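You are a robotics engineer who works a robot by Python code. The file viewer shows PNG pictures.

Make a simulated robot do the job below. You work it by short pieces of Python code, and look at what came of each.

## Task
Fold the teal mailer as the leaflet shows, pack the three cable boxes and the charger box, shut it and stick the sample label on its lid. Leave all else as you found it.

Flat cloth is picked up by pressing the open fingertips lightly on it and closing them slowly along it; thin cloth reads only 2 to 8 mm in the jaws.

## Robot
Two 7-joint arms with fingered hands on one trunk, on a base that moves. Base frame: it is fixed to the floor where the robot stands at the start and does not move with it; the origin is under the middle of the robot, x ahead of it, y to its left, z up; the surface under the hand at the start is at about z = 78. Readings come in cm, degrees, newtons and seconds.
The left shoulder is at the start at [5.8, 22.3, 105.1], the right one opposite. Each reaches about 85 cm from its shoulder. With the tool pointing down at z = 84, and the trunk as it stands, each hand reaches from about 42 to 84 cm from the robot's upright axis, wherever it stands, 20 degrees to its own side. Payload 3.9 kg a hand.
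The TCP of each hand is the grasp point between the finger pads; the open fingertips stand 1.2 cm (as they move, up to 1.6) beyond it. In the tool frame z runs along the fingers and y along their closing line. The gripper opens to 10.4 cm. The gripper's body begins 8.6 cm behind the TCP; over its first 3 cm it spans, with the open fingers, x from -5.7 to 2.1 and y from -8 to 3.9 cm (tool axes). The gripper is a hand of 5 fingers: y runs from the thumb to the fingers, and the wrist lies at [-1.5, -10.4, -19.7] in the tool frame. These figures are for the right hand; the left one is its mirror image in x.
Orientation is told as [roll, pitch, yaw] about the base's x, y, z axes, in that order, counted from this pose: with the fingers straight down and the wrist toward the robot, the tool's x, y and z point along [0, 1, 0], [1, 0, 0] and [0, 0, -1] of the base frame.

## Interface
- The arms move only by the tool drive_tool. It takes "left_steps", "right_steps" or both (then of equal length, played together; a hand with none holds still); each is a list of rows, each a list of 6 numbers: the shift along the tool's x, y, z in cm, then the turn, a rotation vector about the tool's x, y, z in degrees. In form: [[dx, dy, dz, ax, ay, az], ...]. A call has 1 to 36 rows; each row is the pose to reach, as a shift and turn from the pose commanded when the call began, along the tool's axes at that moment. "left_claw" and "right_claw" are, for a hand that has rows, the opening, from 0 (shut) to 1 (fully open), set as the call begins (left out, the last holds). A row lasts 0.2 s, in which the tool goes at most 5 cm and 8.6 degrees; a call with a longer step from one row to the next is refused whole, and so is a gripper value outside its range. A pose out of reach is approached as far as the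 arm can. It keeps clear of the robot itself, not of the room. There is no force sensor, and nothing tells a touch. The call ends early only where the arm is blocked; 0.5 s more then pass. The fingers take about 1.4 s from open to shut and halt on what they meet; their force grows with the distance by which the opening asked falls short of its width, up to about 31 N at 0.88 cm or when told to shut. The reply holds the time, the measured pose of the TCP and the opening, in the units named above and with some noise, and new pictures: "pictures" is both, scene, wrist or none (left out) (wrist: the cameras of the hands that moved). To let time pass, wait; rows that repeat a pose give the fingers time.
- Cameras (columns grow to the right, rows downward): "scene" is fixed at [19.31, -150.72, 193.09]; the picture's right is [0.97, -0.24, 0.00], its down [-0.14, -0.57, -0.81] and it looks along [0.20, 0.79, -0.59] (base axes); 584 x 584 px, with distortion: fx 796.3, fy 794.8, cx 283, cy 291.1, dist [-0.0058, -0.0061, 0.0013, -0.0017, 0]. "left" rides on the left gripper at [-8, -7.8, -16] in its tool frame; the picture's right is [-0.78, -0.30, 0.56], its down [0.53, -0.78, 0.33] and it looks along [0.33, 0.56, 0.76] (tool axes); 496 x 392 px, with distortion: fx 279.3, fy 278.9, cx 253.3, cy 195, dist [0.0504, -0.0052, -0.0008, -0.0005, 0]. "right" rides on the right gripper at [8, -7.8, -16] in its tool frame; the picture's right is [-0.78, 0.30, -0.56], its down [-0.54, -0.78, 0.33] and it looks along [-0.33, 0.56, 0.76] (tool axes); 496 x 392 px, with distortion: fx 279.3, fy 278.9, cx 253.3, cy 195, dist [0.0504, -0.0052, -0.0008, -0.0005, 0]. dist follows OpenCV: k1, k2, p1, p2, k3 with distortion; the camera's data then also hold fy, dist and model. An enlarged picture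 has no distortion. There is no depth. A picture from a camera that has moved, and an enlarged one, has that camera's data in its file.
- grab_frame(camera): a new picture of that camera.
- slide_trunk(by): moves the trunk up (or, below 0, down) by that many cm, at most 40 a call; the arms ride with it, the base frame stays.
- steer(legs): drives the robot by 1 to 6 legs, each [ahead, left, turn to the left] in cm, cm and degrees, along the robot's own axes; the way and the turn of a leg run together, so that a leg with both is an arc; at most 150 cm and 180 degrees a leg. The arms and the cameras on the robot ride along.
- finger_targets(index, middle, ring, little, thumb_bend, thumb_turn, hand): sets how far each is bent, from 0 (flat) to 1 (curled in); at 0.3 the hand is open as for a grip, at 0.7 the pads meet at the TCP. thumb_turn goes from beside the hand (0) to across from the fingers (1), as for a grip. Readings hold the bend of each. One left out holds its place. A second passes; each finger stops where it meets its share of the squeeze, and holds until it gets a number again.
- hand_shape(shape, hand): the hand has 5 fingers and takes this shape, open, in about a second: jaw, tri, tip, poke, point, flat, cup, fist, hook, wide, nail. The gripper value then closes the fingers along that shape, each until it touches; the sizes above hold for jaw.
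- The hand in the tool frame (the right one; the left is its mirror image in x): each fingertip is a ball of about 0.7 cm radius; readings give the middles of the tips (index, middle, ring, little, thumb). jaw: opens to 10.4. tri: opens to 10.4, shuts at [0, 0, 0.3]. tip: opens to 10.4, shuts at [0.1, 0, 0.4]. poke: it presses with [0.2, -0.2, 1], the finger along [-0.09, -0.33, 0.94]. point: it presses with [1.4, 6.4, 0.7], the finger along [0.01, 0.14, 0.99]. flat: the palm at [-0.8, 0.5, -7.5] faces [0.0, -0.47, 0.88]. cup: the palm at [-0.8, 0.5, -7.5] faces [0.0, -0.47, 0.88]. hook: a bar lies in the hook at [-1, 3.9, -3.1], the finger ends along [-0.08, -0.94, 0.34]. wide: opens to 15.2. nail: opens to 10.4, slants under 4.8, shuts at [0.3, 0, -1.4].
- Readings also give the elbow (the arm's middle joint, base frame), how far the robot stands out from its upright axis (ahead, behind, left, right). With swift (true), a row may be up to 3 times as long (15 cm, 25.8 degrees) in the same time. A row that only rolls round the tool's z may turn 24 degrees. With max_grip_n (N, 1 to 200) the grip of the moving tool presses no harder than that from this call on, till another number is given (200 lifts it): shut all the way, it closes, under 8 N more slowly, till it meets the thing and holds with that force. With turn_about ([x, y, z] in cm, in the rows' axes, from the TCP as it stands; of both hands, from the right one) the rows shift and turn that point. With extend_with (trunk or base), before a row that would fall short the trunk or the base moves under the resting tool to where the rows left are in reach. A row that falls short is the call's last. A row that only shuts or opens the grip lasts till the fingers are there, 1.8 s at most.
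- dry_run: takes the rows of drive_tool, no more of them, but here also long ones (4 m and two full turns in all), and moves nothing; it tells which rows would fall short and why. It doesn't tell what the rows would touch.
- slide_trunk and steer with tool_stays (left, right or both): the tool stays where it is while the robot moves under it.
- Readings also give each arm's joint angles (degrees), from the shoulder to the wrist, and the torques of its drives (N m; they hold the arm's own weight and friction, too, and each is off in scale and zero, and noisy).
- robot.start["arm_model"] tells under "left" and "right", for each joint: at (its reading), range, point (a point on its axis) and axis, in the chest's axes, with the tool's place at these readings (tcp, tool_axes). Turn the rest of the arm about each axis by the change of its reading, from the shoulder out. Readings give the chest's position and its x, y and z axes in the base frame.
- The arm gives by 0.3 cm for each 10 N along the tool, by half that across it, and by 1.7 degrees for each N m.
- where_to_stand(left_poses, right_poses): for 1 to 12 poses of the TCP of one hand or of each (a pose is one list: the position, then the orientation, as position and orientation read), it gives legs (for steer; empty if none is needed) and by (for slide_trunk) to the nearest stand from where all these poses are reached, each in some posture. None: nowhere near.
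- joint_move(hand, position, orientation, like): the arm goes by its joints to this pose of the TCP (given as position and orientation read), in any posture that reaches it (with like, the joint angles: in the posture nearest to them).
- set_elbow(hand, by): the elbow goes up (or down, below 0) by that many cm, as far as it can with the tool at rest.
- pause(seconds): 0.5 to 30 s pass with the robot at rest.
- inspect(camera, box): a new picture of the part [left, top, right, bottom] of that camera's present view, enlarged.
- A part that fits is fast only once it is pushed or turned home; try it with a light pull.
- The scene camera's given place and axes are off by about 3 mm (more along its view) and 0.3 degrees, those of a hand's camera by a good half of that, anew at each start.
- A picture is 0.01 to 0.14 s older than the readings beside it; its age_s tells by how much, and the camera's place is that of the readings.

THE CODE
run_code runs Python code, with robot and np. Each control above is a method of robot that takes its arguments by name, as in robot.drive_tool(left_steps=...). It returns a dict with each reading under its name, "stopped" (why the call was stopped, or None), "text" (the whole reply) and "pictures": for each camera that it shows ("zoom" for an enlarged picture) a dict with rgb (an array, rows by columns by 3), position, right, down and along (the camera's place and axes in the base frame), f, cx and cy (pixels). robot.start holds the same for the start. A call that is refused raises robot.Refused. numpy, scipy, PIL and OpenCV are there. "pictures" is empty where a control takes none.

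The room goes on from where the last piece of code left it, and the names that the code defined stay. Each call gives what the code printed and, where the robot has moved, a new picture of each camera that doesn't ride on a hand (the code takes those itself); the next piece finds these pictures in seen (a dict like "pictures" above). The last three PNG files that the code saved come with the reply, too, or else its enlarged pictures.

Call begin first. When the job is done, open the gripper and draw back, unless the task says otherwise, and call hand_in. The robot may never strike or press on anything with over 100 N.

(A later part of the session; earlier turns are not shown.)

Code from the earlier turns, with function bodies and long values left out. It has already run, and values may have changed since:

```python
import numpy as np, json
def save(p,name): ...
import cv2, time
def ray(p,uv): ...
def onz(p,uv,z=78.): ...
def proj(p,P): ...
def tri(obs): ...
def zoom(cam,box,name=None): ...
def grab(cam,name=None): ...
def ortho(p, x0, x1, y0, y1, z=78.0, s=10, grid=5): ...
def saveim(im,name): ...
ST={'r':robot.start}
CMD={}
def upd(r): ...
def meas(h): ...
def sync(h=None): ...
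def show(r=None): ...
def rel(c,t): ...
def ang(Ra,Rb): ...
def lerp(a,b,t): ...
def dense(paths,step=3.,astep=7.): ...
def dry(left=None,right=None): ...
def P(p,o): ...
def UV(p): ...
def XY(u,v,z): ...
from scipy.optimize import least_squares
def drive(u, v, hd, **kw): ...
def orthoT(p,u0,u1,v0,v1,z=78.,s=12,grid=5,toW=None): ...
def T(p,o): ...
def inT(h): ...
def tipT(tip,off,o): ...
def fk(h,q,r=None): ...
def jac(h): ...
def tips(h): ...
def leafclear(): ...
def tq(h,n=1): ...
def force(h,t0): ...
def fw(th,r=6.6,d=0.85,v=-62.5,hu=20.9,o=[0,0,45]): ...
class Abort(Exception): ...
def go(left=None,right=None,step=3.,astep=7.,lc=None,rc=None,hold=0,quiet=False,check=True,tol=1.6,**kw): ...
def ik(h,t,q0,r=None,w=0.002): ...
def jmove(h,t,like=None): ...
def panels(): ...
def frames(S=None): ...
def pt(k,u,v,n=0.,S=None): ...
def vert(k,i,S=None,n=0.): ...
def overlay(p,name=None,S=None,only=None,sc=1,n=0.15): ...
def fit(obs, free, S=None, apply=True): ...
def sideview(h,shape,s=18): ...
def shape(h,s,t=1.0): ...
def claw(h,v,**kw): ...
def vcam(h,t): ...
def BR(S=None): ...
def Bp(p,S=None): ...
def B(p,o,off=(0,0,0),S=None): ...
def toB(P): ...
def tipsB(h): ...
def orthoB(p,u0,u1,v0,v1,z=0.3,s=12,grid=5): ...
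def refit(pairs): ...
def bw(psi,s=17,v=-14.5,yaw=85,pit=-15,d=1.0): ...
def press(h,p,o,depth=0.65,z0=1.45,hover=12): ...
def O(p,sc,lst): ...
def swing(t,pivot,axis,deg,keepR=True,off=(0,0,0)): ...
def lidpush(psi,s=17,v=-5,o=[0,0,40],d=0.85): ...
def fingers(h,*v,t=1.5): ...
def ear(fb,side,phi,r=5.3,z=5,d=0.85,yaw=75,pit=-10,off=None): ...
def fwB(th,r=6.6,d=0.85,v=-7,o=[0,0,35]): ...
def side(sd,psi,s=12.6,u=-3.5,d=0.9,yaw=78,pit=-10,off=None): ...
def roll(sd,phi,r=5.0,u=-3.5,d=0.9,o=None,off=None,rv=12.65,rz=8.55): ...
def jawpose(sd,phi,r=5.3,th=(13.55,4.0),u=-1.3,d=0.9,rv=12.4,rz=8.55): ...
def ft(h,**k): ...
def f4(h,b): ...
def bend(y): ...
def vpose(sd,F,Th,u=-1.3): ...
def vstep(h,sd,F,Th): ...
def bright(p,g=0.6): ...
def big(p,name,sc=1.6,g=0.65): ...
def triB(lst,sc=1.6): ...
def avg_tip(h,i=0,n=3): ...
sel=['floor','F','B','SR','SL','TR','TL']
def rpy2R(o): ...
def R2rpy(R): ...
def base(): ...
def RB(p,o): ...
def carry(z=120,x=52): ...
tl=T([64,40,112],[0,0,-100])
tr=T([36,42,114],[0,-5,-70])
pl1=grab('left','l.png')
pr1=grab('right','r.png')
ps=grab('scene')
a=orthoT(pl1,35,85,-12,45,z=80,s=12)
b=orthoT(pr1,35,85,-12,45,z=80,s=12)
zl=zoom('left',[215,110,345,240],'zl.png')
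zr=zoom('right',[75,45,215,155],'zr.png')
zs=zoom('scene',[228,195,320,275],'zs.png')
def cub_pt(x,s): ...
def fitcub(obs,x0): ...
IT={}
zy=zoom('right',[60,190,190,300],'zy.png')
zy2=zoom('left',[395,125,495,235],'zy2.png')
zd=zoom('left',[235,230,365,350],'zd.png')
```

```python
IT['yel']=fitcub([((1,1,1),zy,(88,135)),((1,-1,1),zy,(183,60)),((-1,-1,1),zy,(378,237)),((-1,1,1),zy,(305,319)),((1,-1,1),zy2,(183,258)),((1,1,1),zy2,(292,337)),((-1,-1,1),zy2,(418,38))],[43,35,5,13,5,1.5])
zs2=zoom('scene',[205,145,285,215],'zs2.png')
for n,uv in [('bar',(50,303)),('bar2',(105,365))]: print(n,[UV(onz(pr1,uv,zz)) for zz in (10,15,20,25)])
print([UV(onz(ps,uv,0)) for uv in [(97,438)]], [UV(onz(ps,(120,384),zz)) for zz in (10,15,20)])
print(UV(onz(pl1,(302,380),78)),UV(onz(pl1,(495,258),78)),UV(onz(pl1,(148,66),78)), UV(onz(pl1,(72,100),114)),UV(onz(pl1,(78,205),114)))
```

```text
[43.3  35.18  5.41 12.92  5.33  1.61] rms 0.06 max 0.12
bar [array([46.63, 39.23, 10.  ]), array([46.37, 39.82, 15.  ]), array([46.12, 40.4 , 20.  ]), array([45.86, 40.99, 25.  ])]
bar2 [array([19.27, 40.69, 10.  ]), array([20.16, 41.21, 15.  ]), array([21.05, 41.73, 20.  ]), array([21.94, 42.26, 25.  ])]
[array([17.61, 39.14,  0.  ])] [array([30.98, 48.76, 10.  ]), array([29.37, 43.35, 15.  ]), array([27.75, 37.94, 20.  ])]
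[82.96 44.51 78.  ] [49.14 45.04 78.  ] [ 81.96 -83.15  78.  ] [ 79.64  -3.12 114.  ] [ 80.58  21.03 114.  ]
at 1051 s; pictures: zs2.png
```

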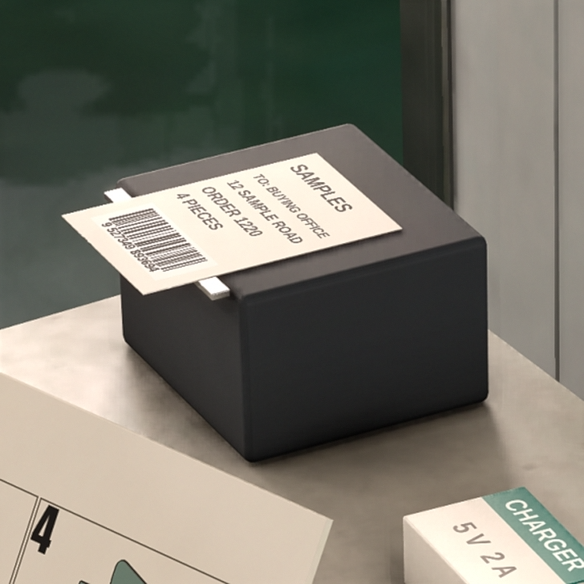

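```python
for n,o in [('-+',[(zs2,(62,215)),(zd,(393,180))]),('--',[(zs2,(143,294)),(zd,(307,39))]),('+-',[(zs2,(402,229)),(zd,(133,161))])]:
    X,e=tri(o); print('label',n,UV(X),np.round(e,2))
print('leaflet base corners',UV(onz(pr1,(180,229),78.2)),UV(onz(pr1,(246,117),78.2)))
def _plate(a,b,c,d,n=22):
    s,t=np.meshgrid(np.linspace(0,1,n),np.linspace(0,1,n)); s=s.ravel()[:,None];t=t.ravel()[:,None]
    a,b,c,d=map(np.array,(a,b,c,d)); return (a*(1-s)+b*s)*(1-t)+(d*(1-s)+c*s)*t
OBS={'leaf':np.vstack([_plate((20.4,19.7,78),(32.5,-20.1,78),(46.7,-15.8,104.3),(34.7,24,104.3)),_plate((39,25.5,78),(50.7,-14.6,78),(43,-17,97),(31,23,97))]),
     'wall':np.vstack([_plate((83,49,78),(83,-90,78),(83,-90,115),(83,49,115),50),_plate((81,50,115),(81,-90,115),(91,-90,115),(91,50,115),50),_plate((83,50,60),(91,50,60),(91,50,115),(83,50,115))]),
     'disp':_plate((68,40,86),(68,27,86),(82,27,86),(82,40,86),10)}
def armpts(h,q=None):
    p,R,pts,axs=fk(h,ST['r'][h+'_joint angles'] if q is None else q); sx=1 if h=='right' else -1
    ch=[pts[1],pts[3],pts[4],pts[5],pts[6],p+R@np.array([-1.7*sx,-1,-9])]
    S=[np.c_[np.linspace(ch[i],ch[i+1],10),np.full(10,rr)] for i,rr in enumerate((6,5,5,4.5,4.2))]
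    S.append([np.r_[p+R@np.array([8.5*sx,-8.6,-17.2]),3]]); S.append([np.r_[p+R@np.array([-1.7*sx,3,-4]),3.5]]); S.append([np.r_[p+R@np.array([0,-4,-4]),2]])
    S=np.vstack(S); S[:,:3]=np.array([UV(x) for x in S[:,:3]]); return S
def clear(h,q=None):
    S=armpts(h,q); return {k:round(float((np.linalg.norm(S[:,None,:3]-L[None],axis=2)-S[:,3:]).min()),1) for k,L in OBS.items()}
def predict(h,ts):
    q=ST['r'][h+'_joint angles']; cur=CMD[h]
    for t in (ts if isinstance(ts,list) else [ts]):
        for s in (0.25,0.5,0.75,1): q,e=ik(h,lerp(cur,t,s),q)
        cur=t; print('  pred',h,np.round(q),'err %.2f'%e,clear(h,q),'elb',UV(fk(h,q)[2][3]))
u,v,yw=IT['yel'][:3]; oy=[0,0,yw-90]
path=[T([u,v+4,100],oy),T([u,v,86],oy)]
predict('right',path+[T([u,v,79.8],oy)]); print(dry(right=path+[T([u,v,79.8],oy)]))
go(right=path,rc=0.74,max_grip_n=12); print(clear('right'))
pr=grab('right','r.png'); saveim(orthoT(pr,33,54,25,45,z=79.6,s=25,grid=2),'o.png'); print(tips('right'))
```

```text
label -+ [66.02 38.83 85.51] [0.34 0.34]
label -- [65.47 31.22 85.53] [0.26 0.26]
label +- [76.76 30.45 85.65] [0.26 0.26]
leaflet base corners [38.89 25.   78.2 ] [ 50.65 -15.47  78.2 ]
  pred right [ 44.   3. -33.  89.   9. -91.  29.] err 0.00 {'leaf': 10.5, 'wall': 27.2, 'disp': 28.2} elb [ 24.58  70.19 104.82]
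  pred right [ 40.   1. -36.  65.   6. -65.  28.] err 0.00 {'leaf': 7.1, 'wall': 29.1, 'disp': 21.6} elb [ 25.84  71.64 103.37]
  pred right [ 39.  -1. -37.  53.   4. -54.  30.] err 0.00 {'leaf': 5.1, 'wall': 29.1, 'disp': 17.8} elb [ 26.94  72.13 102.97]
every row is in reach
right fingertips at the last pose, as now bent (base frame): [[33.2, 41.9, 79.5], [31.6, 41.1, 79.4], [30.1, 40.3, 79.8], [28.6, 40.0, 81.8], [27.9, 52.3, 79.8]]
  right at [43.31 35.11 85.98] [ -0.    0.3 -84.3] err [ 0.01 -0.07 -0.02] 0.4 deg op 7.77
{'leaf': 7.1, 'wall': 29.2, 'disp': 21.9}
[[44.37 30.54 85.55]
 [42.59 30.44 85.57]
 [41.13 30.3  85.94]
 [39.6  29.99 87.41]
 [42.84 39.6  85.8 ]]
at 1054 s; pictures: scene, r.png, o.png
```

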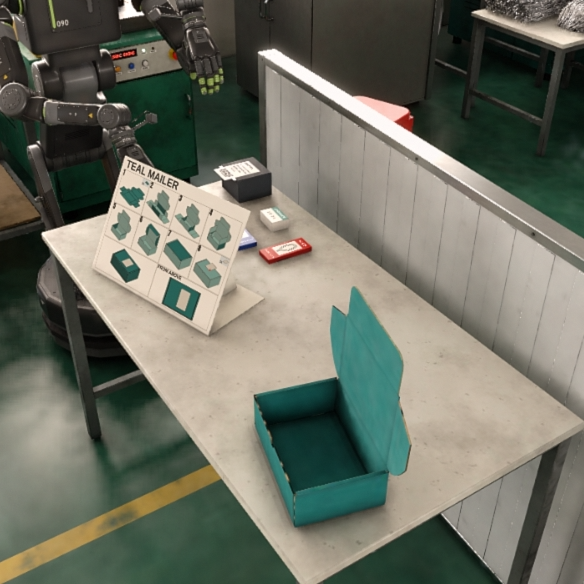

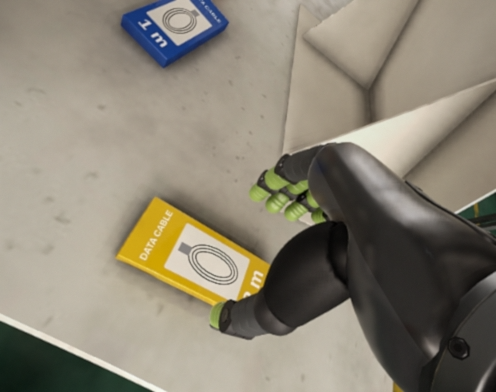

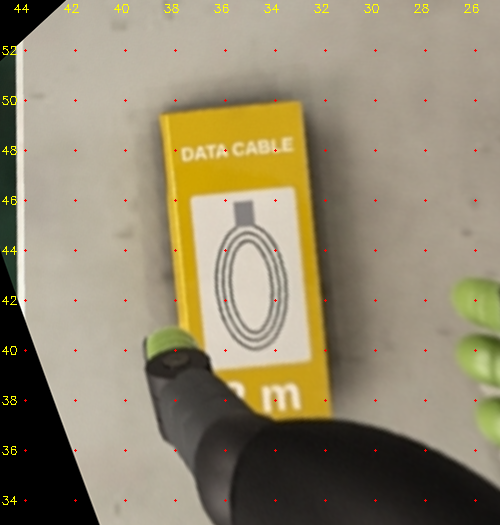

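```python
uu,vv=43.4,35.05
go(right=T([uu,vv,81.5],oy),quiet=True); tb=tq('right')
go(right=T([uu,vv,79.8],oy),step=0.6); print(force('right',tb),tips('right'))
claw('right',0.0,max_grip_n=12); print(ST['r']['right_opening'],force('right',tb),tips('right'))
go(right=T([uu,vv,84],oy),step=0.8); print(ST['r']['right_opening'],force('right',tb))
pr=grab('right','r.png')
```

```text
right at [43.35 35.12 79.92] [ -0.1   0.4 -84.3] err [-0.05  0.07  0.12] 0.5 deg op 7.77
[-0.78  0.28  2.44] [[44.4  30.56 79.48]
 [42.62 30.46 79.5 ]
 [41.17 30.32 79.87]
 [39.53 30.   81.23]
 [42.88 39.62 79.75]]
5.1 [-0.76 -0.48  1.36] [[44.21 32.13 79.47]
 [42.61 31.84 79.59]
 [40.99 32.06 79.89]
 [39.28 32.44 81.16]
 [43.   38.81 79.67]]
  right at [43.48 35.1  83.95] [ -0.    0.2 -84.3] err [ 0.08  0.05 -0.05] 0.3 deg op 3.99
3.99 [ 0.53 -0.8  -0.54]
at 1060 s; pictures: scene, r.png
```

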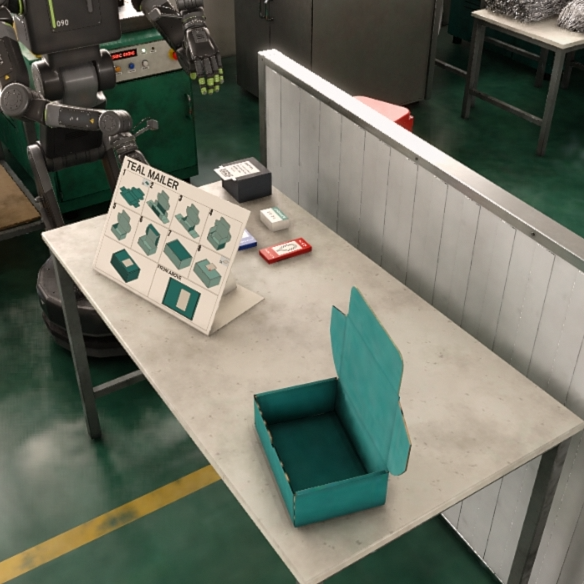

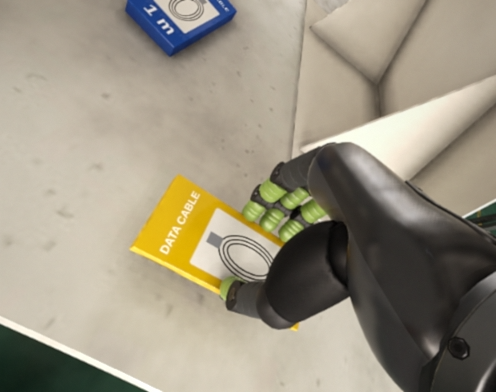

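```python
print(tips('right'),ST['r']['right_bend'])
pl=grab('left'); c=proj(pl,XY(uu,vv,83))[0]; print(c)
z=zoom('left',[385,90,496,230],'z.png'); z=zoom('right',[110,150,330,350],'z2.png')
```

```text
[[44.32 32.52 83.55]
 [42.69 32.26 83.57]
 [41.16 32.27 83.87]
 [39.4  32.49 85.15]
 [43.12 38.09 83.8 ]] [0.55, 0.55, 0.56, 0.6, 0.55, 1.0]
[467.6  167.24]
at 1060 s; pictures: z.png, z2.png
```

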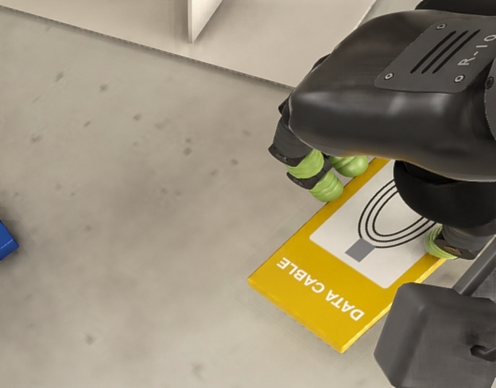

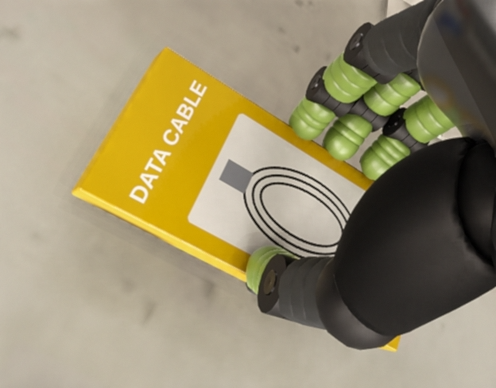

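```python
za=zoom('left',[385,90,496,230]); zb=zoom('right',[110,150,330,350])
for o in [[(zb,(75,190)),(za,(342,350))],[(zb,(166,47)),(za,(248,279))]]:
    X,e=tri(o); print(UV(X),np.round(e,2))
r=upd(robot.pause(seconds=1)); print(r['right_opening'])
```

```text
[49.49 38.78 82.4 ] [0.03 0.03]
[50.03 33.55 83.6 ] [0.03 0.03]
3.99
at 1061 s; pictures: scene, 1303_zoom.png, 1304_zoom.png
```

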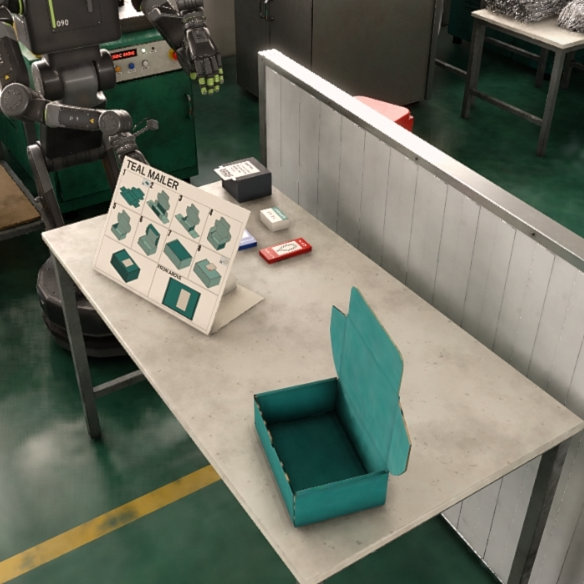

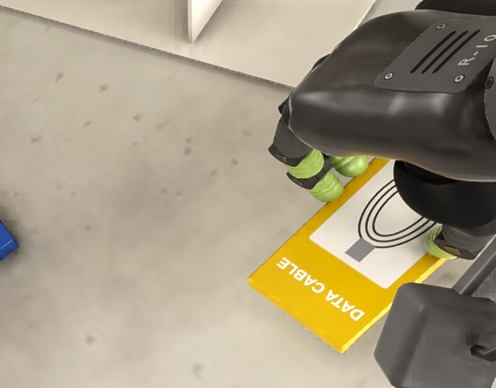

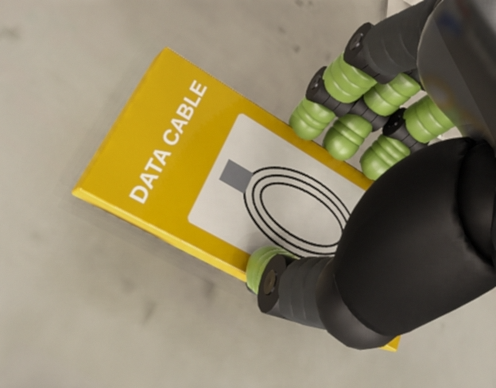

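```python
go(right=T([uu,vv,81.0],oy),step=0.5,quiet=True)
claw('right',0.55); claw('right',0.76)
go(right=T([uu,vv,84],oy),quiet=True)
pr=grab('right','r.png'); saveim(orthoT(pr,33,54,25,45,z=79.6,s=25,grid=2),'o.png')
```

```text
at 1065 s; pictures: scene, r.png, o.png
```

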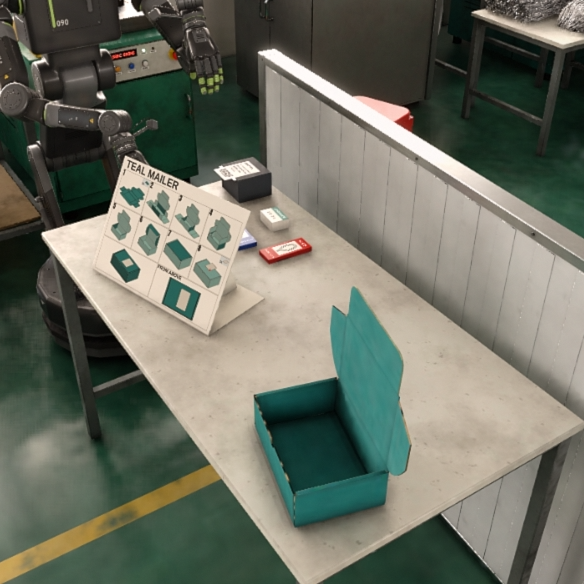

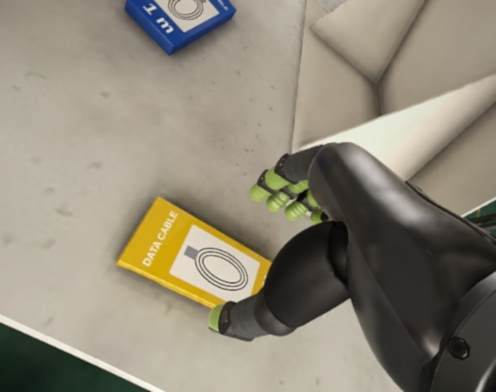

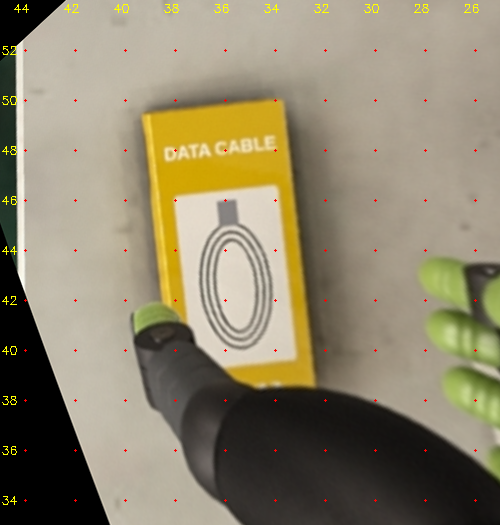

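```python
def pick(h,u,v,yaw,zg=79.3,pit=-3,N=14,lift=84):
    o=[0,pit,yaw]
    go(**{h:T([u,v,81.0],o)},quiet=True); tb=tq(h)
    for zz in (80.0,79.6,zg):
        go(**{h:T([u,v,zz],o)},step=0.5,quiet=True); f=force(h,tb); print(zz,f,tips(h)[:,2])
        if f[2]>6: break
    claw(h,0.0,max_grip_n=N); print('op',ST['r'][h+'_opening'],force(h,tb),tips(h)[:,2])
    go(**{h:T([u,v,lift],o)},step=0.8,quiet=True); print('op',ST['r'][h+'_opening'],ST['r'][h+'_bend'])
pick('right',43.4,35.7,-84.6)
za=zoom('left',[385,90,496,230],'z.png'); zb=zoom('right',[110,150,330,350],'z2.png')
```

```text
80.0 [-1.53  4.06  3.41] [79.93 79.9  80.26 81.7  79.58]
79.6 [-0.94  1.64  3.53] [79.47 79.44 79.8  81.24 79.12]
79.3 [-0.93  1.91  3.4 ] [79.21 79.18 79.54 80.98 78.77]
op 4.94 [-0.14  1.74  2.66] [79.1  79.15 79.5  80.66 78.89]
op 4.76 [0.52, 0.52, 0.52, 0.57, 0.53, 1.0]
at 1072 s; pictures: scene, z.png, z2.png
```

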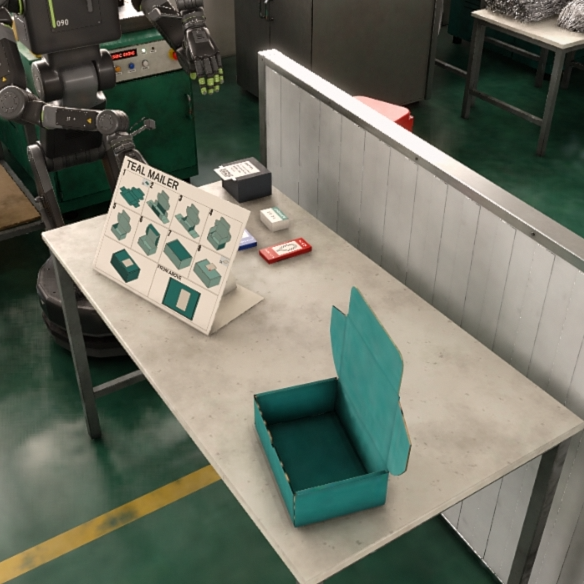

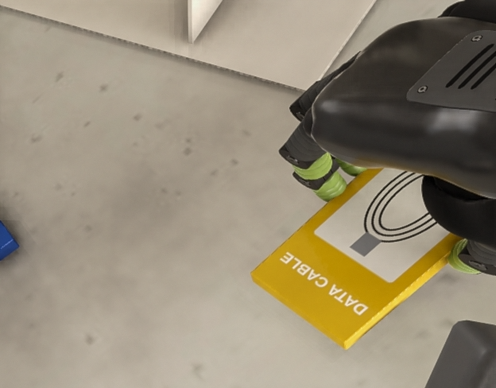

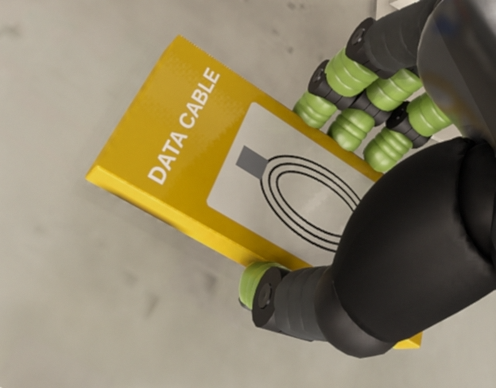

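```python
for o in [[(zb,(93,166)),(za,(344,344))],[(zb,(179,36)),(za,(251,273))]]:
    X,e=tri(o); print(UV(X),np.round(e,2))
print(tips('right'))
go(right=[T([43,38,95],[0,-3,-84.6]),T([30,56,108],[0,-3,-70])],step=2); print(ST['r']['right_opening'],clear('right')); show()
pr=grab('right','r.png')
```

```text
[49.57 39.05 84.27] [0.01 0.01]
[49.85 33.64 84.24] [0. 0.]
[[44.39 32.75 83.89]
 [42.67 32.66 83.91]
 [41.04 32.48 84.2 ]
 [39.55 32.82 85.45]
 [43.14 39.17 83.68]]
  right at [ 30.07  56.05 108.14] [ -0.   -2.8 -69.9] err [0.07 0.05 0.14] 0.2 deg op 4.69
4.69 {'leaf': 27.0, 'wall': 47.6, 'disp': 45.0}
t 1076.4 stopped None base [16.07, 105.09, -72.4] trunk [-38.8, 0.4]
  left [48.59, 57.93, 111.88] [0.1, 0.0, -81.9] op 10.17 jaw elb [52.21, 87.82, 108.68] q [51.2, 13.0, -16.9, 99.4, 22.9, -107.2, 13.6]
  right [11.28, 62.6, 108.14] [0.0, -2.8, -51.9] op 4.69 jaw elb [-20.13, 75.28, 108.45] q [37.2, 42.2, -25.9, 135.6, 47.7, -98.7, 34.0]
at 1076 s; pictures: scene, r.png
```

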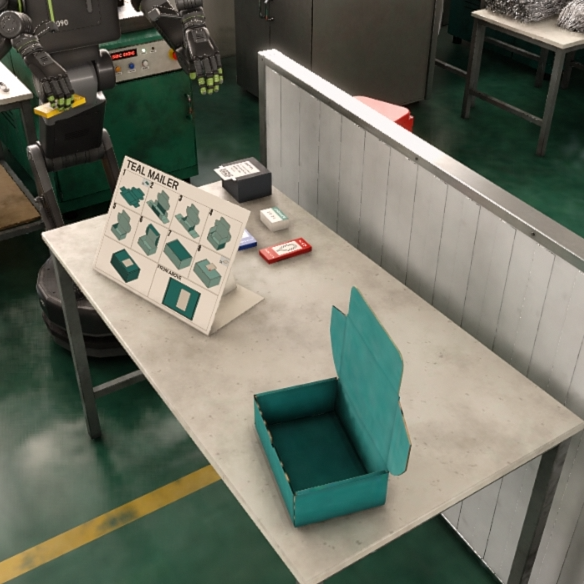

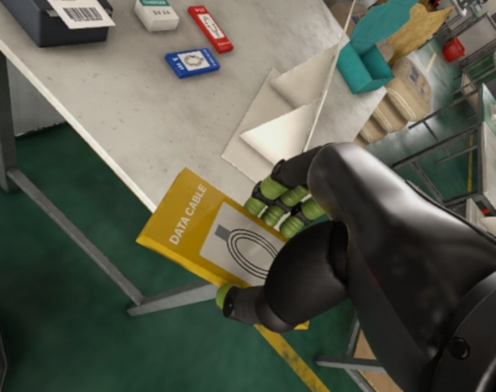

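```python
go(right=RB([38,-40,110],[0,-3,-10]),left=T([62,46,114],[0,0,-100]),step=2.5)
drive(43,77,-72)
print(clear('left'),clear('right'))
r=upd(robot.slide_trunk(by=-12)); sync(); show(); print(UV(np.array(r['chest position'])),r['stands out'],clear('left'),clear('right'),UV(np.array(r['left_elbow'])))
u,v,yw=IT['red'][:3]; o=[0,-3,yw-90]
path=[T([u-2,v+8,98],o),T([u,v,86],o),T([u,v,79.3],o)]
predict('left',path); print(dry(left=path))
```

```text
left at [ 62.06  46.05 114.03] [  0.1   0.  -99.9] err [0.06 0.05 0.03] 0.1 deg op 10.17
  right at [  7.48  57.35 110.14] [  -0.3   -2.7 -100.4] err [-0.02  0.09  0.14] 0.4 deg op 4.69
base UV [43.17 76.8 ] -71.7 None [56.7, 30.3, 38.6, 59.9]
{'leaf': 23.5, 'wall': 2.4, 'disp': 19.6} {'leaf': 33.7, 'wall': 61.0, 'disp': 65.9}
t 1084.1 stopped None base [17.33, 86.39, -71.7] trunk [-26.8, 12.4]
  left [46.25, 44.7, 102.16] [0.1, 0.0, -81.6] op 10.17 jaw elb [57.61, 69.77, 98.01] q [56.2, 21.6, -25.8, 116.0, 35.2, -115.2, 31.3]
  right [-9.23, 37.92, 98.31] [-0.2, -2.7, -82.1] op 4.69 jaw elb [-30.62, 66.08, 100.6] q [3.3, 61.9, 23.1, 132.3, 55.2, -93.8, 34.6]
[ 42.85  78.13 115.3 ] [56.5, 38.5, 40.6, 59.5] {'leaf': 20.0, 'wall': 0.6, 'disp': 8.9} {'leaf': 29.1, 'wall': 59.2, 'disp': 59.4} [76.35 48.55 98.01]
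  pred left [ 68.  17. -29.  65.  28. -81.  15.] err 0.00 {'leaf': 18.3, 'wall': 3.2, 'disp': 12.2} elb [ 73.91  44.99 103.5 ]
  pred left [ 81.   4. -27.   7.  31. -43.  -5.] err 0.88 {'leaf': 15.4, 'wall': 9.2, 'disp': 15.5} elb [ 66.62  42.01 109.92]
  pred left [ 75.   4. -28.   7.  32. -36.  -5.] err 2.11 {'leaf': 17.3, 'wall': 10.2, 'disp': 10.1} elb [ 66.55  42.74 106.53]
left hand would fall short: row 2, 3 (row 2: the arm is stretched; short by 1.3 cm and 0.0 degrees; the last pose is in reach with the trunk moved by -15.0 cm; with extend_with the robot looks for a place from which the rows are in reach)
left fingertips at the last pose, as now bent (base frame): [[63.8, 14.1, 79.2], [65.4, 14.5, 79.1], [67.1, 15.0, 79.5], [68.4, 15.7, 81.4], [61.2, 25.7, 78.7]]
at 1084 s; pictures: scene
```

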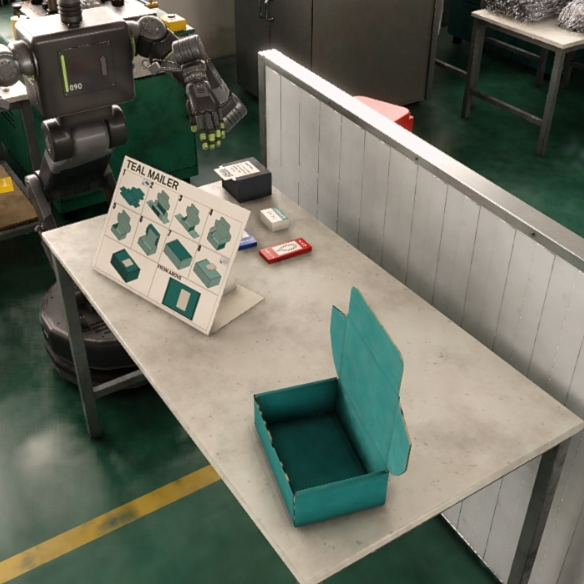

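```python
drive(38,76.5,-71.7)
drive(38,75.5,-84)
print(clear('left'),clear('right'),UV(np.array(ST['r']['left_elbow'])),inT('left'))
predict('left',path); print(dry(left=path))
```

```text
base UV [37.73 76.67] -71.7 None [56.5, 38.5, 40.4, 59.6]
base UV [38.07 75.27] -84.2 None [56.6, 38.5, 40.5, 59.5]
{'leaf': 3.5, 'wall': 12.3, 'disp': 6.6} {'leaf': 41.2, 'wall': 64.9, 'disp': 64.7} [65.   40.58 98.  ] (array([ 41.91,  24.54, 102.04]), array([   0.1,    0.1, -111.9]))
  pred left [ 54.  38. -14.  84.  33. -89.  15.] err 0.00 {'leaf': 18.3, 'wall': 3.1, 'disp': 8.4} elb [ 73.93  42.88 100.1 ]
  pred left [ 57.  30. -17.  51.  31. -63.   3.] err 0.00 {'leaf': 15.2, 'wall': 7.2, 'disp': 8.1} elb [ 69.83  40.91 100.08]
  pred left [ 55.  28. -17.  43.  31. -53.   0.] err 0.00 {'leaf': 16.7, 'wall': 8.4, 'disp': 6.4} elb [68.67 41.38 98.54]
every row is in reach
left fingertips at the last pose, as now bent (base frame): [[63.9, 14.3, 79.4], [65.5, 14.8, 79.3], [67.1, 15.2, 79.7], [68.5, 15.9, 81.6], [61.3, 26.0, 78.8]]
at 1088 s; pictures: scene
```

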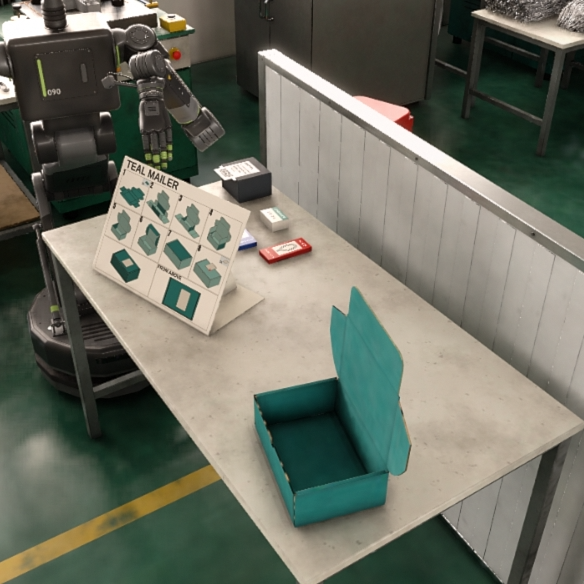

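```python
def leafdiff():
    p=grab('scene'); a=cv2.cvtColor(np.asarray(p['rgb']).astype(np.uint8),cv2.COLOR_RGB2GRAY).astype(np.float32)[190:300,120:235]; b=cv2.cvtColor(np.asarray(LREF['rgb']).astype(np.uint8),cv2.COLOR_RGB2GRAY).astype(np.float32)[190:300,120:235]
    return np.round(cv2.phaseCorrelate(a,b)[0],2)
LREF=ps
print(leafdiff())
def staged(h,path,step=2.5,minc=2.0,**kw):
    for t in path:
        cur=CMD[h]; n=max(1,int(np.ceil(max(np.linalg.norm(t[0]-cur[0])/8,ang(cur[1],t[1])/30))))
        for k in range(n):
            go(**{h:lerp(cur,t,(k+1)/n)},step=step,quiet=True,**kw); kw={}; c=clear(h)
            if min(c.values())<minc: raise Abort('close %s'%c)
        print(h,inT(h),c,UV(np.array(ST['r'][h+'_elbow'])))
path=[T([53,20,103],[0,0,-105]),T([60,6,97],[0,-3,-98]),T([u,v,86],o)]
predict('left',path)
staged('left',path,lc=0.74)
pl=grab('left','l.png'); saveim(orthoT(pl,56,77,-10,10,z=79.55,s=25,grid=2),'o.png'); print(tips('left'))
```

```text
[-0.01  0.01]
  pred left [  54.   33.  -15.  111.   40. -111.   24.] err 0.00 {'leaf': 13.0, 'wall': 5.7, 'disp': 7.3} elb [71.4  42.18 99.07]
  pred left [ 56.  33. -17.  79.  33. -86.  11.] err 0.00 {'leaf': 15.0, 'wall': 5.7, 'disp': 8.2} elb [ 71.35  41.51 100.15]
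  pred left [ 57.  30. -17.  51.  31. -63.   3.] err 0.00 {'leaf': 15.2, 'wall': 7.2, 'disp': 8.1} elb [ 69.79  40.91 100.05]
Traceback (most recent call last):
  File "code148", line 15, in <module>
    staged('left',path,lc=0.74)
    ~~~~~~^^^^^^^^^^^^^^^^^^^^^
  File "code148", line 11, in staged
    if min(c.values())<minc: raise Abort('close %s'%c)
                             ^^^^^^^^^^^^^^^^^^^^^^^^^
Abort: close {'leaf': 13.4, 'wall': -0.3, 'disp': 12.3}
at 1090 s; pictures: scene
```

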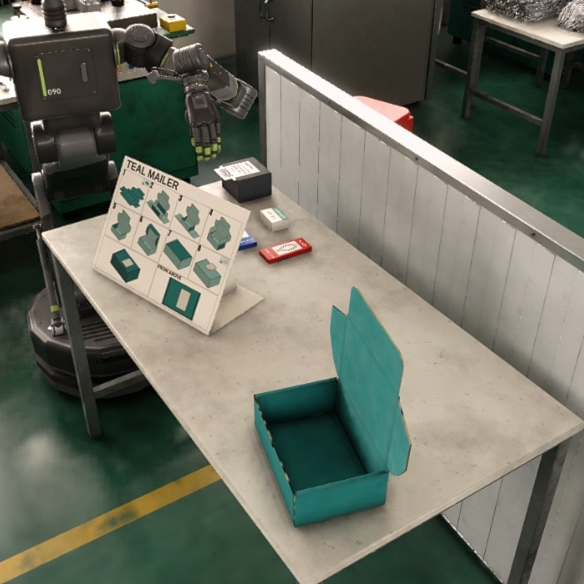

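```python
print(UV(np.array(ST['r']['left_elbow'])),ST['r']['left_joint angles'],inT('left'))
r=upd(robot.set_elbow(hand='left',by=-6)); print(UV(np.array(r['left_elbow'])),clear('left'))
for t in [T([54,14,100],[0,-3,-100]),T([56,8,97],[0,-3,-98]),T([59,3,93],[0,-3,-96]),T([63,0,89],o),T([u,v,86],o)]:
    go(left=t,quiet=True); c=clear('left'); print(UV(np.array(ST['r']['left_elbow'])),c)
    if c['wall']<3:
        r=upd(robot.set_elbow(hand='left',by=-4)); print(' ->',UV(np.array(r['left_elbow'])),clear('left'))
pl=grab('left','l.png'); saveim(orthoT(pl,56,77,-10,10,z=79.55,s=25,grid=2),'o.png'); print(tips('left'))
```

```text
[ 77.22  42.94 103.87] [60.4, 45.8, -30.0, 111.2, 51.9, -100.3, 35.0] (array([ 53.07,  20.1 , 102.97]), array([  -0.4,   -0.2, -104.9]))
[70.09 42.19 97.95] {'leaf': 13.2, 'wall': 7.0, 'disp': 6.5}
[70.72 42.34 98.03] {'leaf': 12.5, 'wall': 6.2, 'disp': 6.6}
[70.21 41.62 98.81] {'leaf': 12.6, 'wall': 7.0, 'disp': 7.1}
[69.11 40.86 99.75] {'leaf': 11.2, 'wall': 7.9, 'disp': 7.8}
[69.26 40.65 99.86] {'leaf': 12.5, 'wall': 8.0, 'disp': 8.2}
[69.84 41.   99.81] {'leaf': 15.2, 'wall': 7.2, 'disp': 7.8}
[[65.3  -4.75 85.79]
 [66.94 -4.77 85.91]
 [68.61 -4.99 86.35]
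 [70.08 -4.78 87.62]
 [66.33  4.38 85.5 ]]
at 1097 s; pictures: scene, l.png, o.png
```

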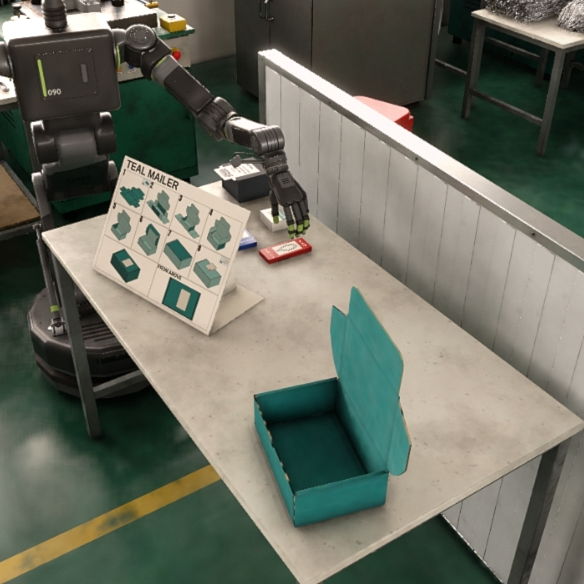

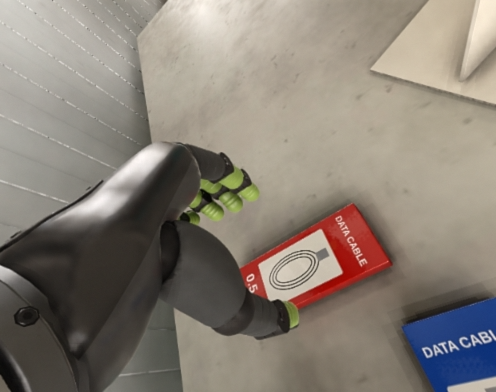

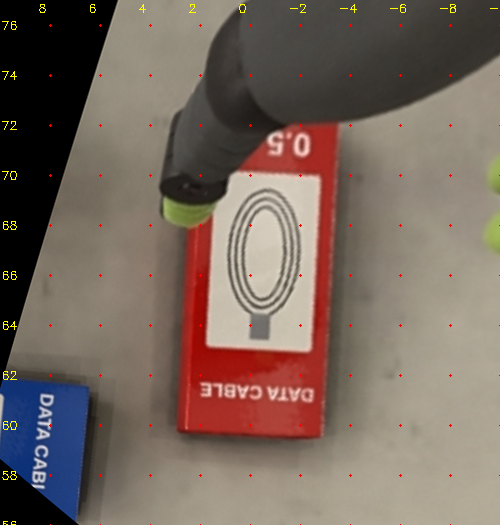

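```python
pick('left',65.9,-0.5,-92.8,zg=79.2,pit=-2,N=14,lift=86)
print(clear('left'))
pl=grab('left','l.png'); z=zoom('scene',[240,190,340,290],'z.png')
```

```text
80.0 [0.74 0.91 0.51] [79.75 79.88 80.32 81.59 79.61]
79.6 [ 0.81  1.14 -0.14] [79.24 79.36 79.8  81.07 79.11]
79.2 [0.78 0.66 0.36] [79.03 79.16 79.6  80.87 78.89]
op 4.89 [0.47 1.03 0.49] [79.12 79.08 79.45 80.77 78.94]
op 4.82 [0.52, 0.52, 0.52, 0.44, 0.51, 1.0]
{'leaf': 14.9, 'wall': 7.8, 'disp': 8.3}
at 1103 s; pictures: scene, l.png, z.png
```

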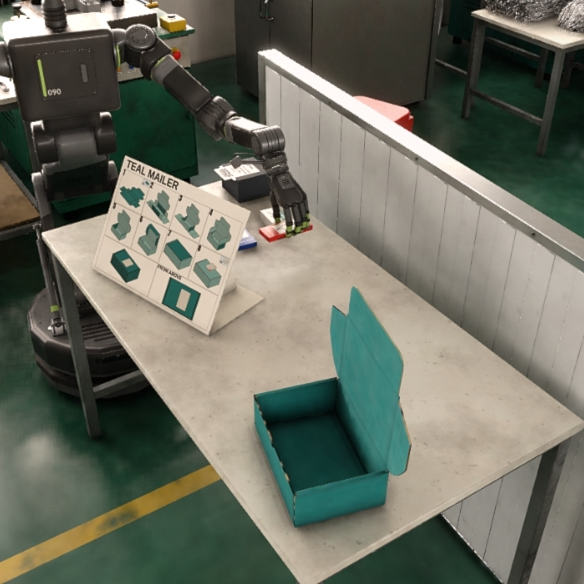

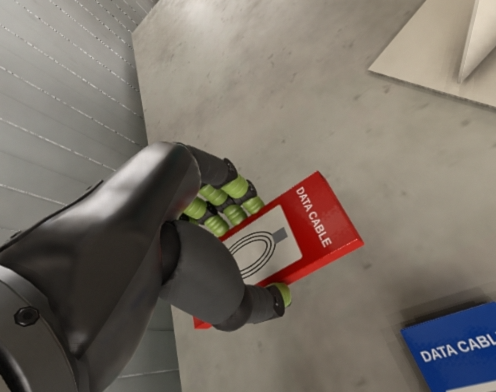

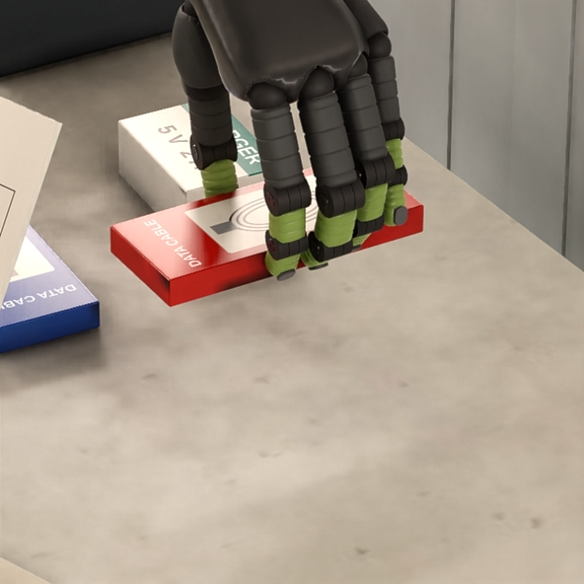

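```python
go(left=T([62,2,91],[0,-2,-94]),step=2,quiet=True); print(clear('left'))
r=upd(robot.slide_trunk(by=12)); sync(); print(inT('left'),clear('left'),clear('right'))
def shiftclear(h,du,dv):
    S=armpts(h); out={}
    for s in np.linspace(0,1,8):
        for k,L in OBS.items(): out[k]=min(out.get(k,99),round(float((np.linalg.norm(S[:,None,:3]+np.array([du*s,dv*s,0])-L[None],axis=2)-S[:,3:]).min()),1))
    return out
print(shiftclear('left',0,30),shiftclear('right',0,30))
b=base(); bu=UV(np.array([b[0],b[1],0]))
if min(shiftclear('left',0,30).values())>3:
    drive(bu[0],bu[1]+28,b[2])
    tl=RB([52,20,119],[0,-20,-15]); tr=RB([52,-20,119],[0,-20,15])
    print(dry(left=tl,right=tr)); predict('left',tl)
show()
```

```text
{'leaf': 12.7, 'wall': 7.1, 'disp': 8.1}
(array([ 61.83,   2.01, 103.01]), array([  0.1,  -2.1, -93.8])) {'leaf': 17.0, 'wall': 7.6, 'disp': 20.5} {'leaf': 45.7, 'wall': 66.4, 'disp': 71.2}
{'leaf': 17.0, 'wall': 7.6, 'disp': 18.4} {'leaf': 45.7, 'wall': 66.4, 'disp': 71.2}
base UV [ 38.01 103.17] -84.5 None [73.0, 30.3, 45.4, 59.5]
every row is in reach
left fingertips at the last pose, as now bent (base frame): [[28.1, 57.2, 119.6], [29.7, 56.9, 119.6], [31.5, 56.7, 120.0], [32.8, 55.8, 121.5], [29.8, 63.1, 117.5]]
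right fingertips at the last pose, as now bent (base frame): [[-9.1, 53.7, 119.7], [-10.7, 53.1, 119.7], [-12.3, 52.6, 120.1], [-13.9, 52.9, 121.1], [-11.8, 59.2, 117.6]]
  pred left [ 47.  25. -11. 117.  34. -96.  15.] err 0.00 {'leaf': 28.4, 'wall': 19.5, 'disp': 33.0} elb [ 67.79  72.08 108.25]
t 1109.4 stopped None base [4.27, 109.87, -84.5] trunk [-38.8, 0.3]
  left [49.74, 47.41, 103.16] [0.1, -2.3, -75.8] op 4.8 jaw elb [43.2, 86.87, 112.5] q [56.1, 25.9, -12.9, 58.7, 23.9, -73.5, 5.0]
  right [-31.8, 68.23, 110.15] [-0.3, -2.6, -94.5] op 4.61 jaw elb [-46.44, 100.48, 112.89] q [4.7, 62.3, 17.3, 129.4, 53.9, -92.6, 34.6]
at 1109 s; pictures: scene
```

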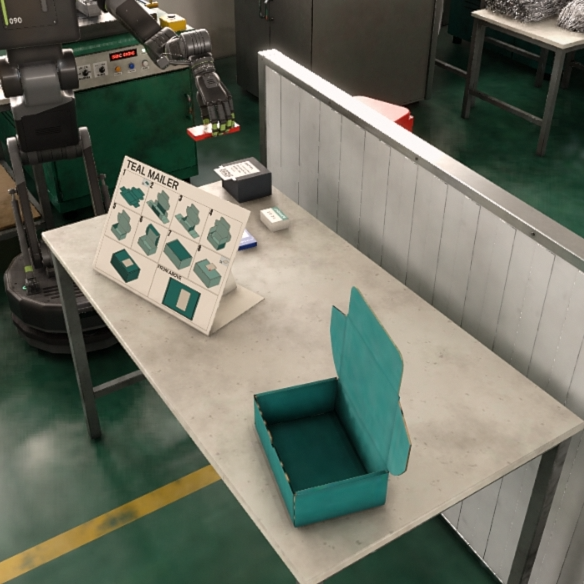

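```python
def tuckin():
    for h in ('left','right'): upd(robot.set_elbow(hand=h,by=-15))
    print(ST['r']['stands out'],[ST['r'][h+'_opening'] for h in ('left','right')])
def to_mailer(v=-62):
    b=base(); drive(-16,97,b[2]); drive(-16,20,18)
    print(clear('left'),clear('right'),shiftclear('left',0,-85),shiftclear('right',0,-85),[inT(h)[0] for h in ('left','right')])
    if min(shiftclear('left',0,-85).values())>4 and min(shiftclear('right',0,-85).values())>4: drive(-16,v,18)
go(left=tl,right=tr,step=2); tuckin()
to_mailer()
print([ST['r'][h+'_opening'] for h in ('left','right')],leafdiff())
pl=grab('left','l.png'); pr=grab('right','r.png')
```

```text
left at [ 46.34  47.93 118.85] [  -0.1  -20.1 -117.5] err [ 0.05 -0.15 -0.15] 0.1 deg op 4.72
  right at [  7.26  56.74 119.05] [  0.  -20.3 -87.4] err [0.03 0.01 0.05] 0.3 deg op 4.61
[57.6, 30.2, 37.5, 37.0] [4.8, 4.61]
base UV [-16.01  97.08] -84.4 None [57.5, 30.2, 37.6, 37.0]
base UV [-16.88  20.15] 17.6 None [57.6, 30.2, 37.3, 37.3]
{'leaf': 22.1, 'wall': 41.4, 'disp': 45.5} {'leaf': 17.1, 'wall': 42.1, 'disp': 54.0} {'leaf': 16.2, 'wall': 41.4, 'disp': 45.5} {'leaf': 17.1, 'wall': 42.1, 'disp': 54.0} [array([ 35.47,  38.95, 118.95]), array([ 34.86,  -0.97, 118.98])]
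base UV [-15.87 -62.94] 18.2 None [57.6, 30.2, 37.6, 37.1]
[4.74, 4.53] [-0.08  0.02]
at 1133 s; pictures: scene, l.png, r.png
```

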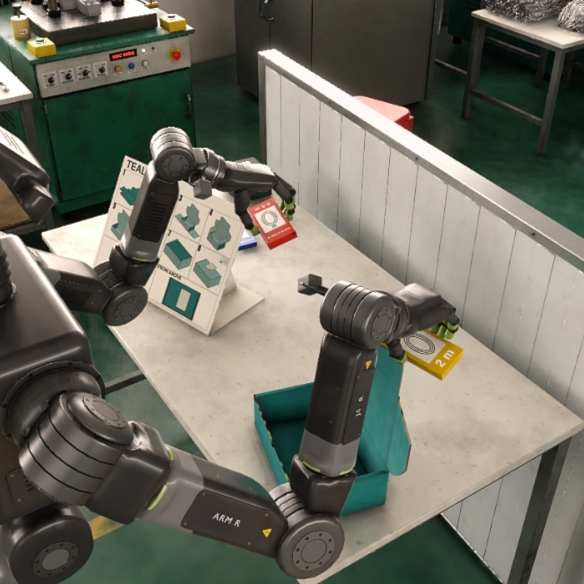

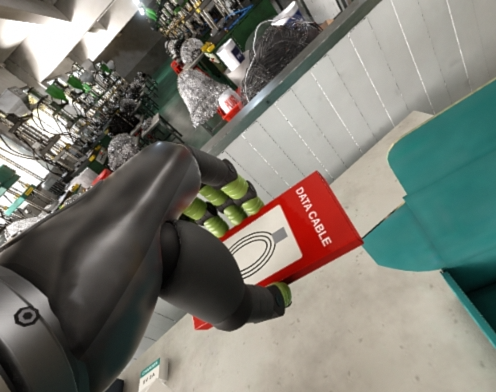

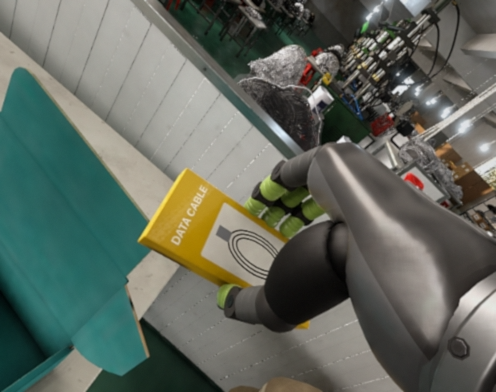

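```python
path=[T([28,-80,118],[0,-10,5]),B([-4,-4,32],[0,-3,0]),B([-1,-3.3,15],[0,-3,0])]
print(dry(right=path))
go(right=path,step=2.5)
pr=grab('right'); overlay(pr,'or.png',sc=2,only=sel+['lid']); 
z=zoom('scene',[220,330,420,530]); overlay(z,'oz.png',only=sel+['lid']); show()
```

```text
every row is in reach
right fingertips at the last pose, as now bent (base frame): [[52.6, -54.7, 92.8], [52.8, -56.4, 92.8], [52.9, -58.0, 93.2], [52.5, -59.6, 94.3], [46.2, -55.8, 92.5]]
  right at [ 30.15 -68.13  93.05] [  0.   -2.8 -14.3] err [-0.06 -0.08  0.  ] 0.2 deg op 4.53
t 1137.4 stopped None base [4.36, -64.76, 18.2] trunk [-38.8, 0.3]
  left [47.86, -30.07, 118.91] [-0.1, -20.1, 3.0] op 4.74 jaw elb [18.33, -27.64, 106.56] q [45.3, 16.1, -5.0, 117.8, 28.0, -101.6, 6.7]
  right [49.73, -55.48, 93.05] [0.0, -2.8, 3.7] op 4.53 jaw elb [42.47, -87.76, 114.77] q [65.7, 23.5, -89.8, 106.2, 26.4, -92.6, 97.8]
at 1137 s; pictures: scene, or.png, oz.png
```

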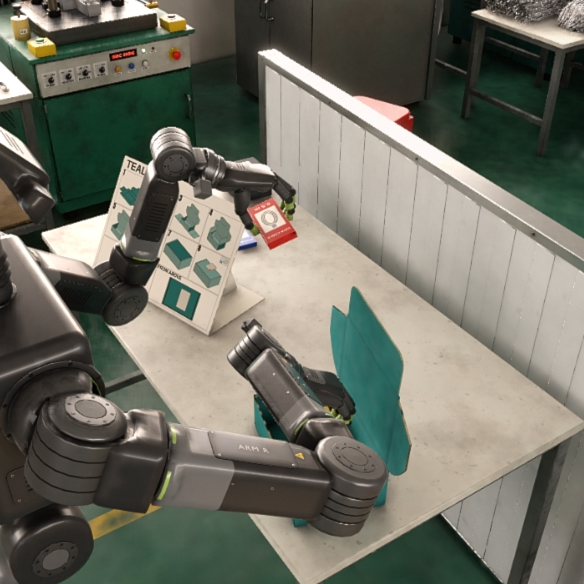

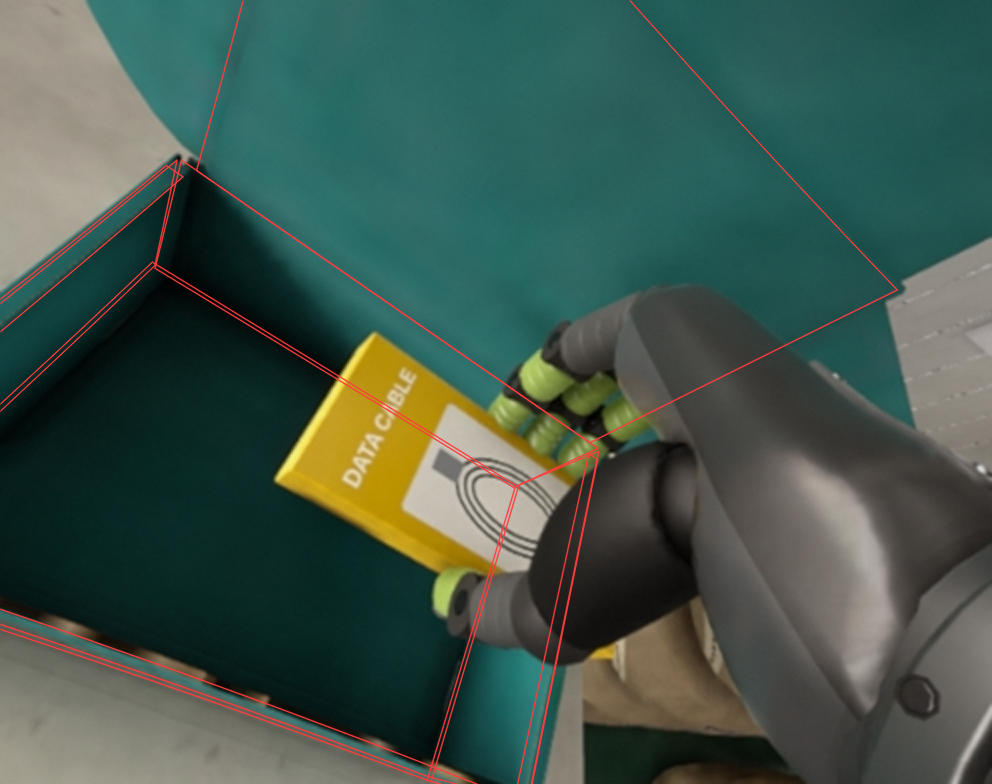

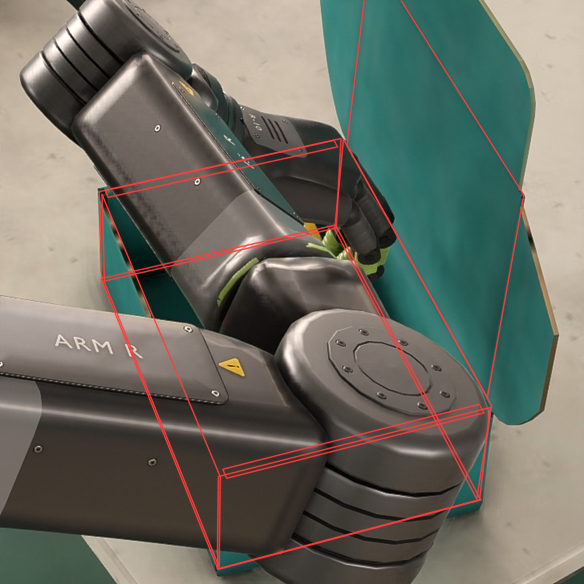

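```python
def place(h,p,zp,o,rel_claw=0.68,up=14):
    go(**{h:B([p[0],p[1],zp+1.5],o)},step=1.5,quiet=True); tb=tq(h)
    for dz in (0.8,0.4,0.15,0):
        go(**{h:B([p[0],p[1],zp+dz],o)},step=0.4,quiet=True); f=force(h,tb); print(dz,f,toB(meas(h)[0]))
        if f[2]>6: break
    claw(h,rel_claw); print('op',ST['r'][h+'_opening'],tipsB(h)[:,0])
    go(**{h:B([p[0],p[1],zp+3.5],o)},step=1,quiet=True)
    go(**{h:B([p[0]-2,p[1],up],o)},step=2.5,quiet=True)
print(dry(right=[B([0.8,-3.3,6],[0,-3,0]),B([0.8,-3.3,1.6],[0,-3,0])]))
place('right',(0.8,-3.3),1.6,[0,-3,0])
pr=grab('right'); save(bright(pr),'r.png'); saveim(orthoB(bright(pr),-9,9,-13,13,z=1.85,s=25,grid=2),'o.png'); show()
```

```text
every row is in reach
right fingertips at the last pose, as now bent (base frame): [[54.5, -54.6, 79.4], [54.6, -56.3, 79.4], [54.7, -58.0, 79.7], [54.3, -59.4, 80.9], [48.1, -55.6, 79.1]]
0.8 [-0.27 -0.92  0.84] [ 0.82 -3.59  2.23]
0.4 [ 0.59  0.03 -0.32] [ 0.68 -3.29  1.98]
0.15 [-1.43 -1.71  3.11] [ 0.69 -3.48  1.79]
0 [-0.52 -1.19  1.99] [ 0.76 -3.51  1.7 ]
op 7.42 [ 5.01  5.03  4.96  5.05 -4.18]
t 1146.4 stopped None base [4.36, -64.76, 18.2] trunk [-38.8, 0.3]
  left [47.85, -30.08, 118.93] [-0.1, -20.1, 3.0] op 4.71 jaw elb [18.48, -27.42, 106.67] q [45.2, 16.1, -5.0, 117.8, 28.0, -101.5, 6.7]
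  right [49.54, -55.58, 92.0] [0.1, -2.8, 3.6] op 7.2 jaw elb [42.0, -87.67, 113.96] q [64.2, 23.3, -90.1, 105.7, 24.8, -92.0, 98.0]
at 1146 s; pictures: scene, r.png, o.png
```

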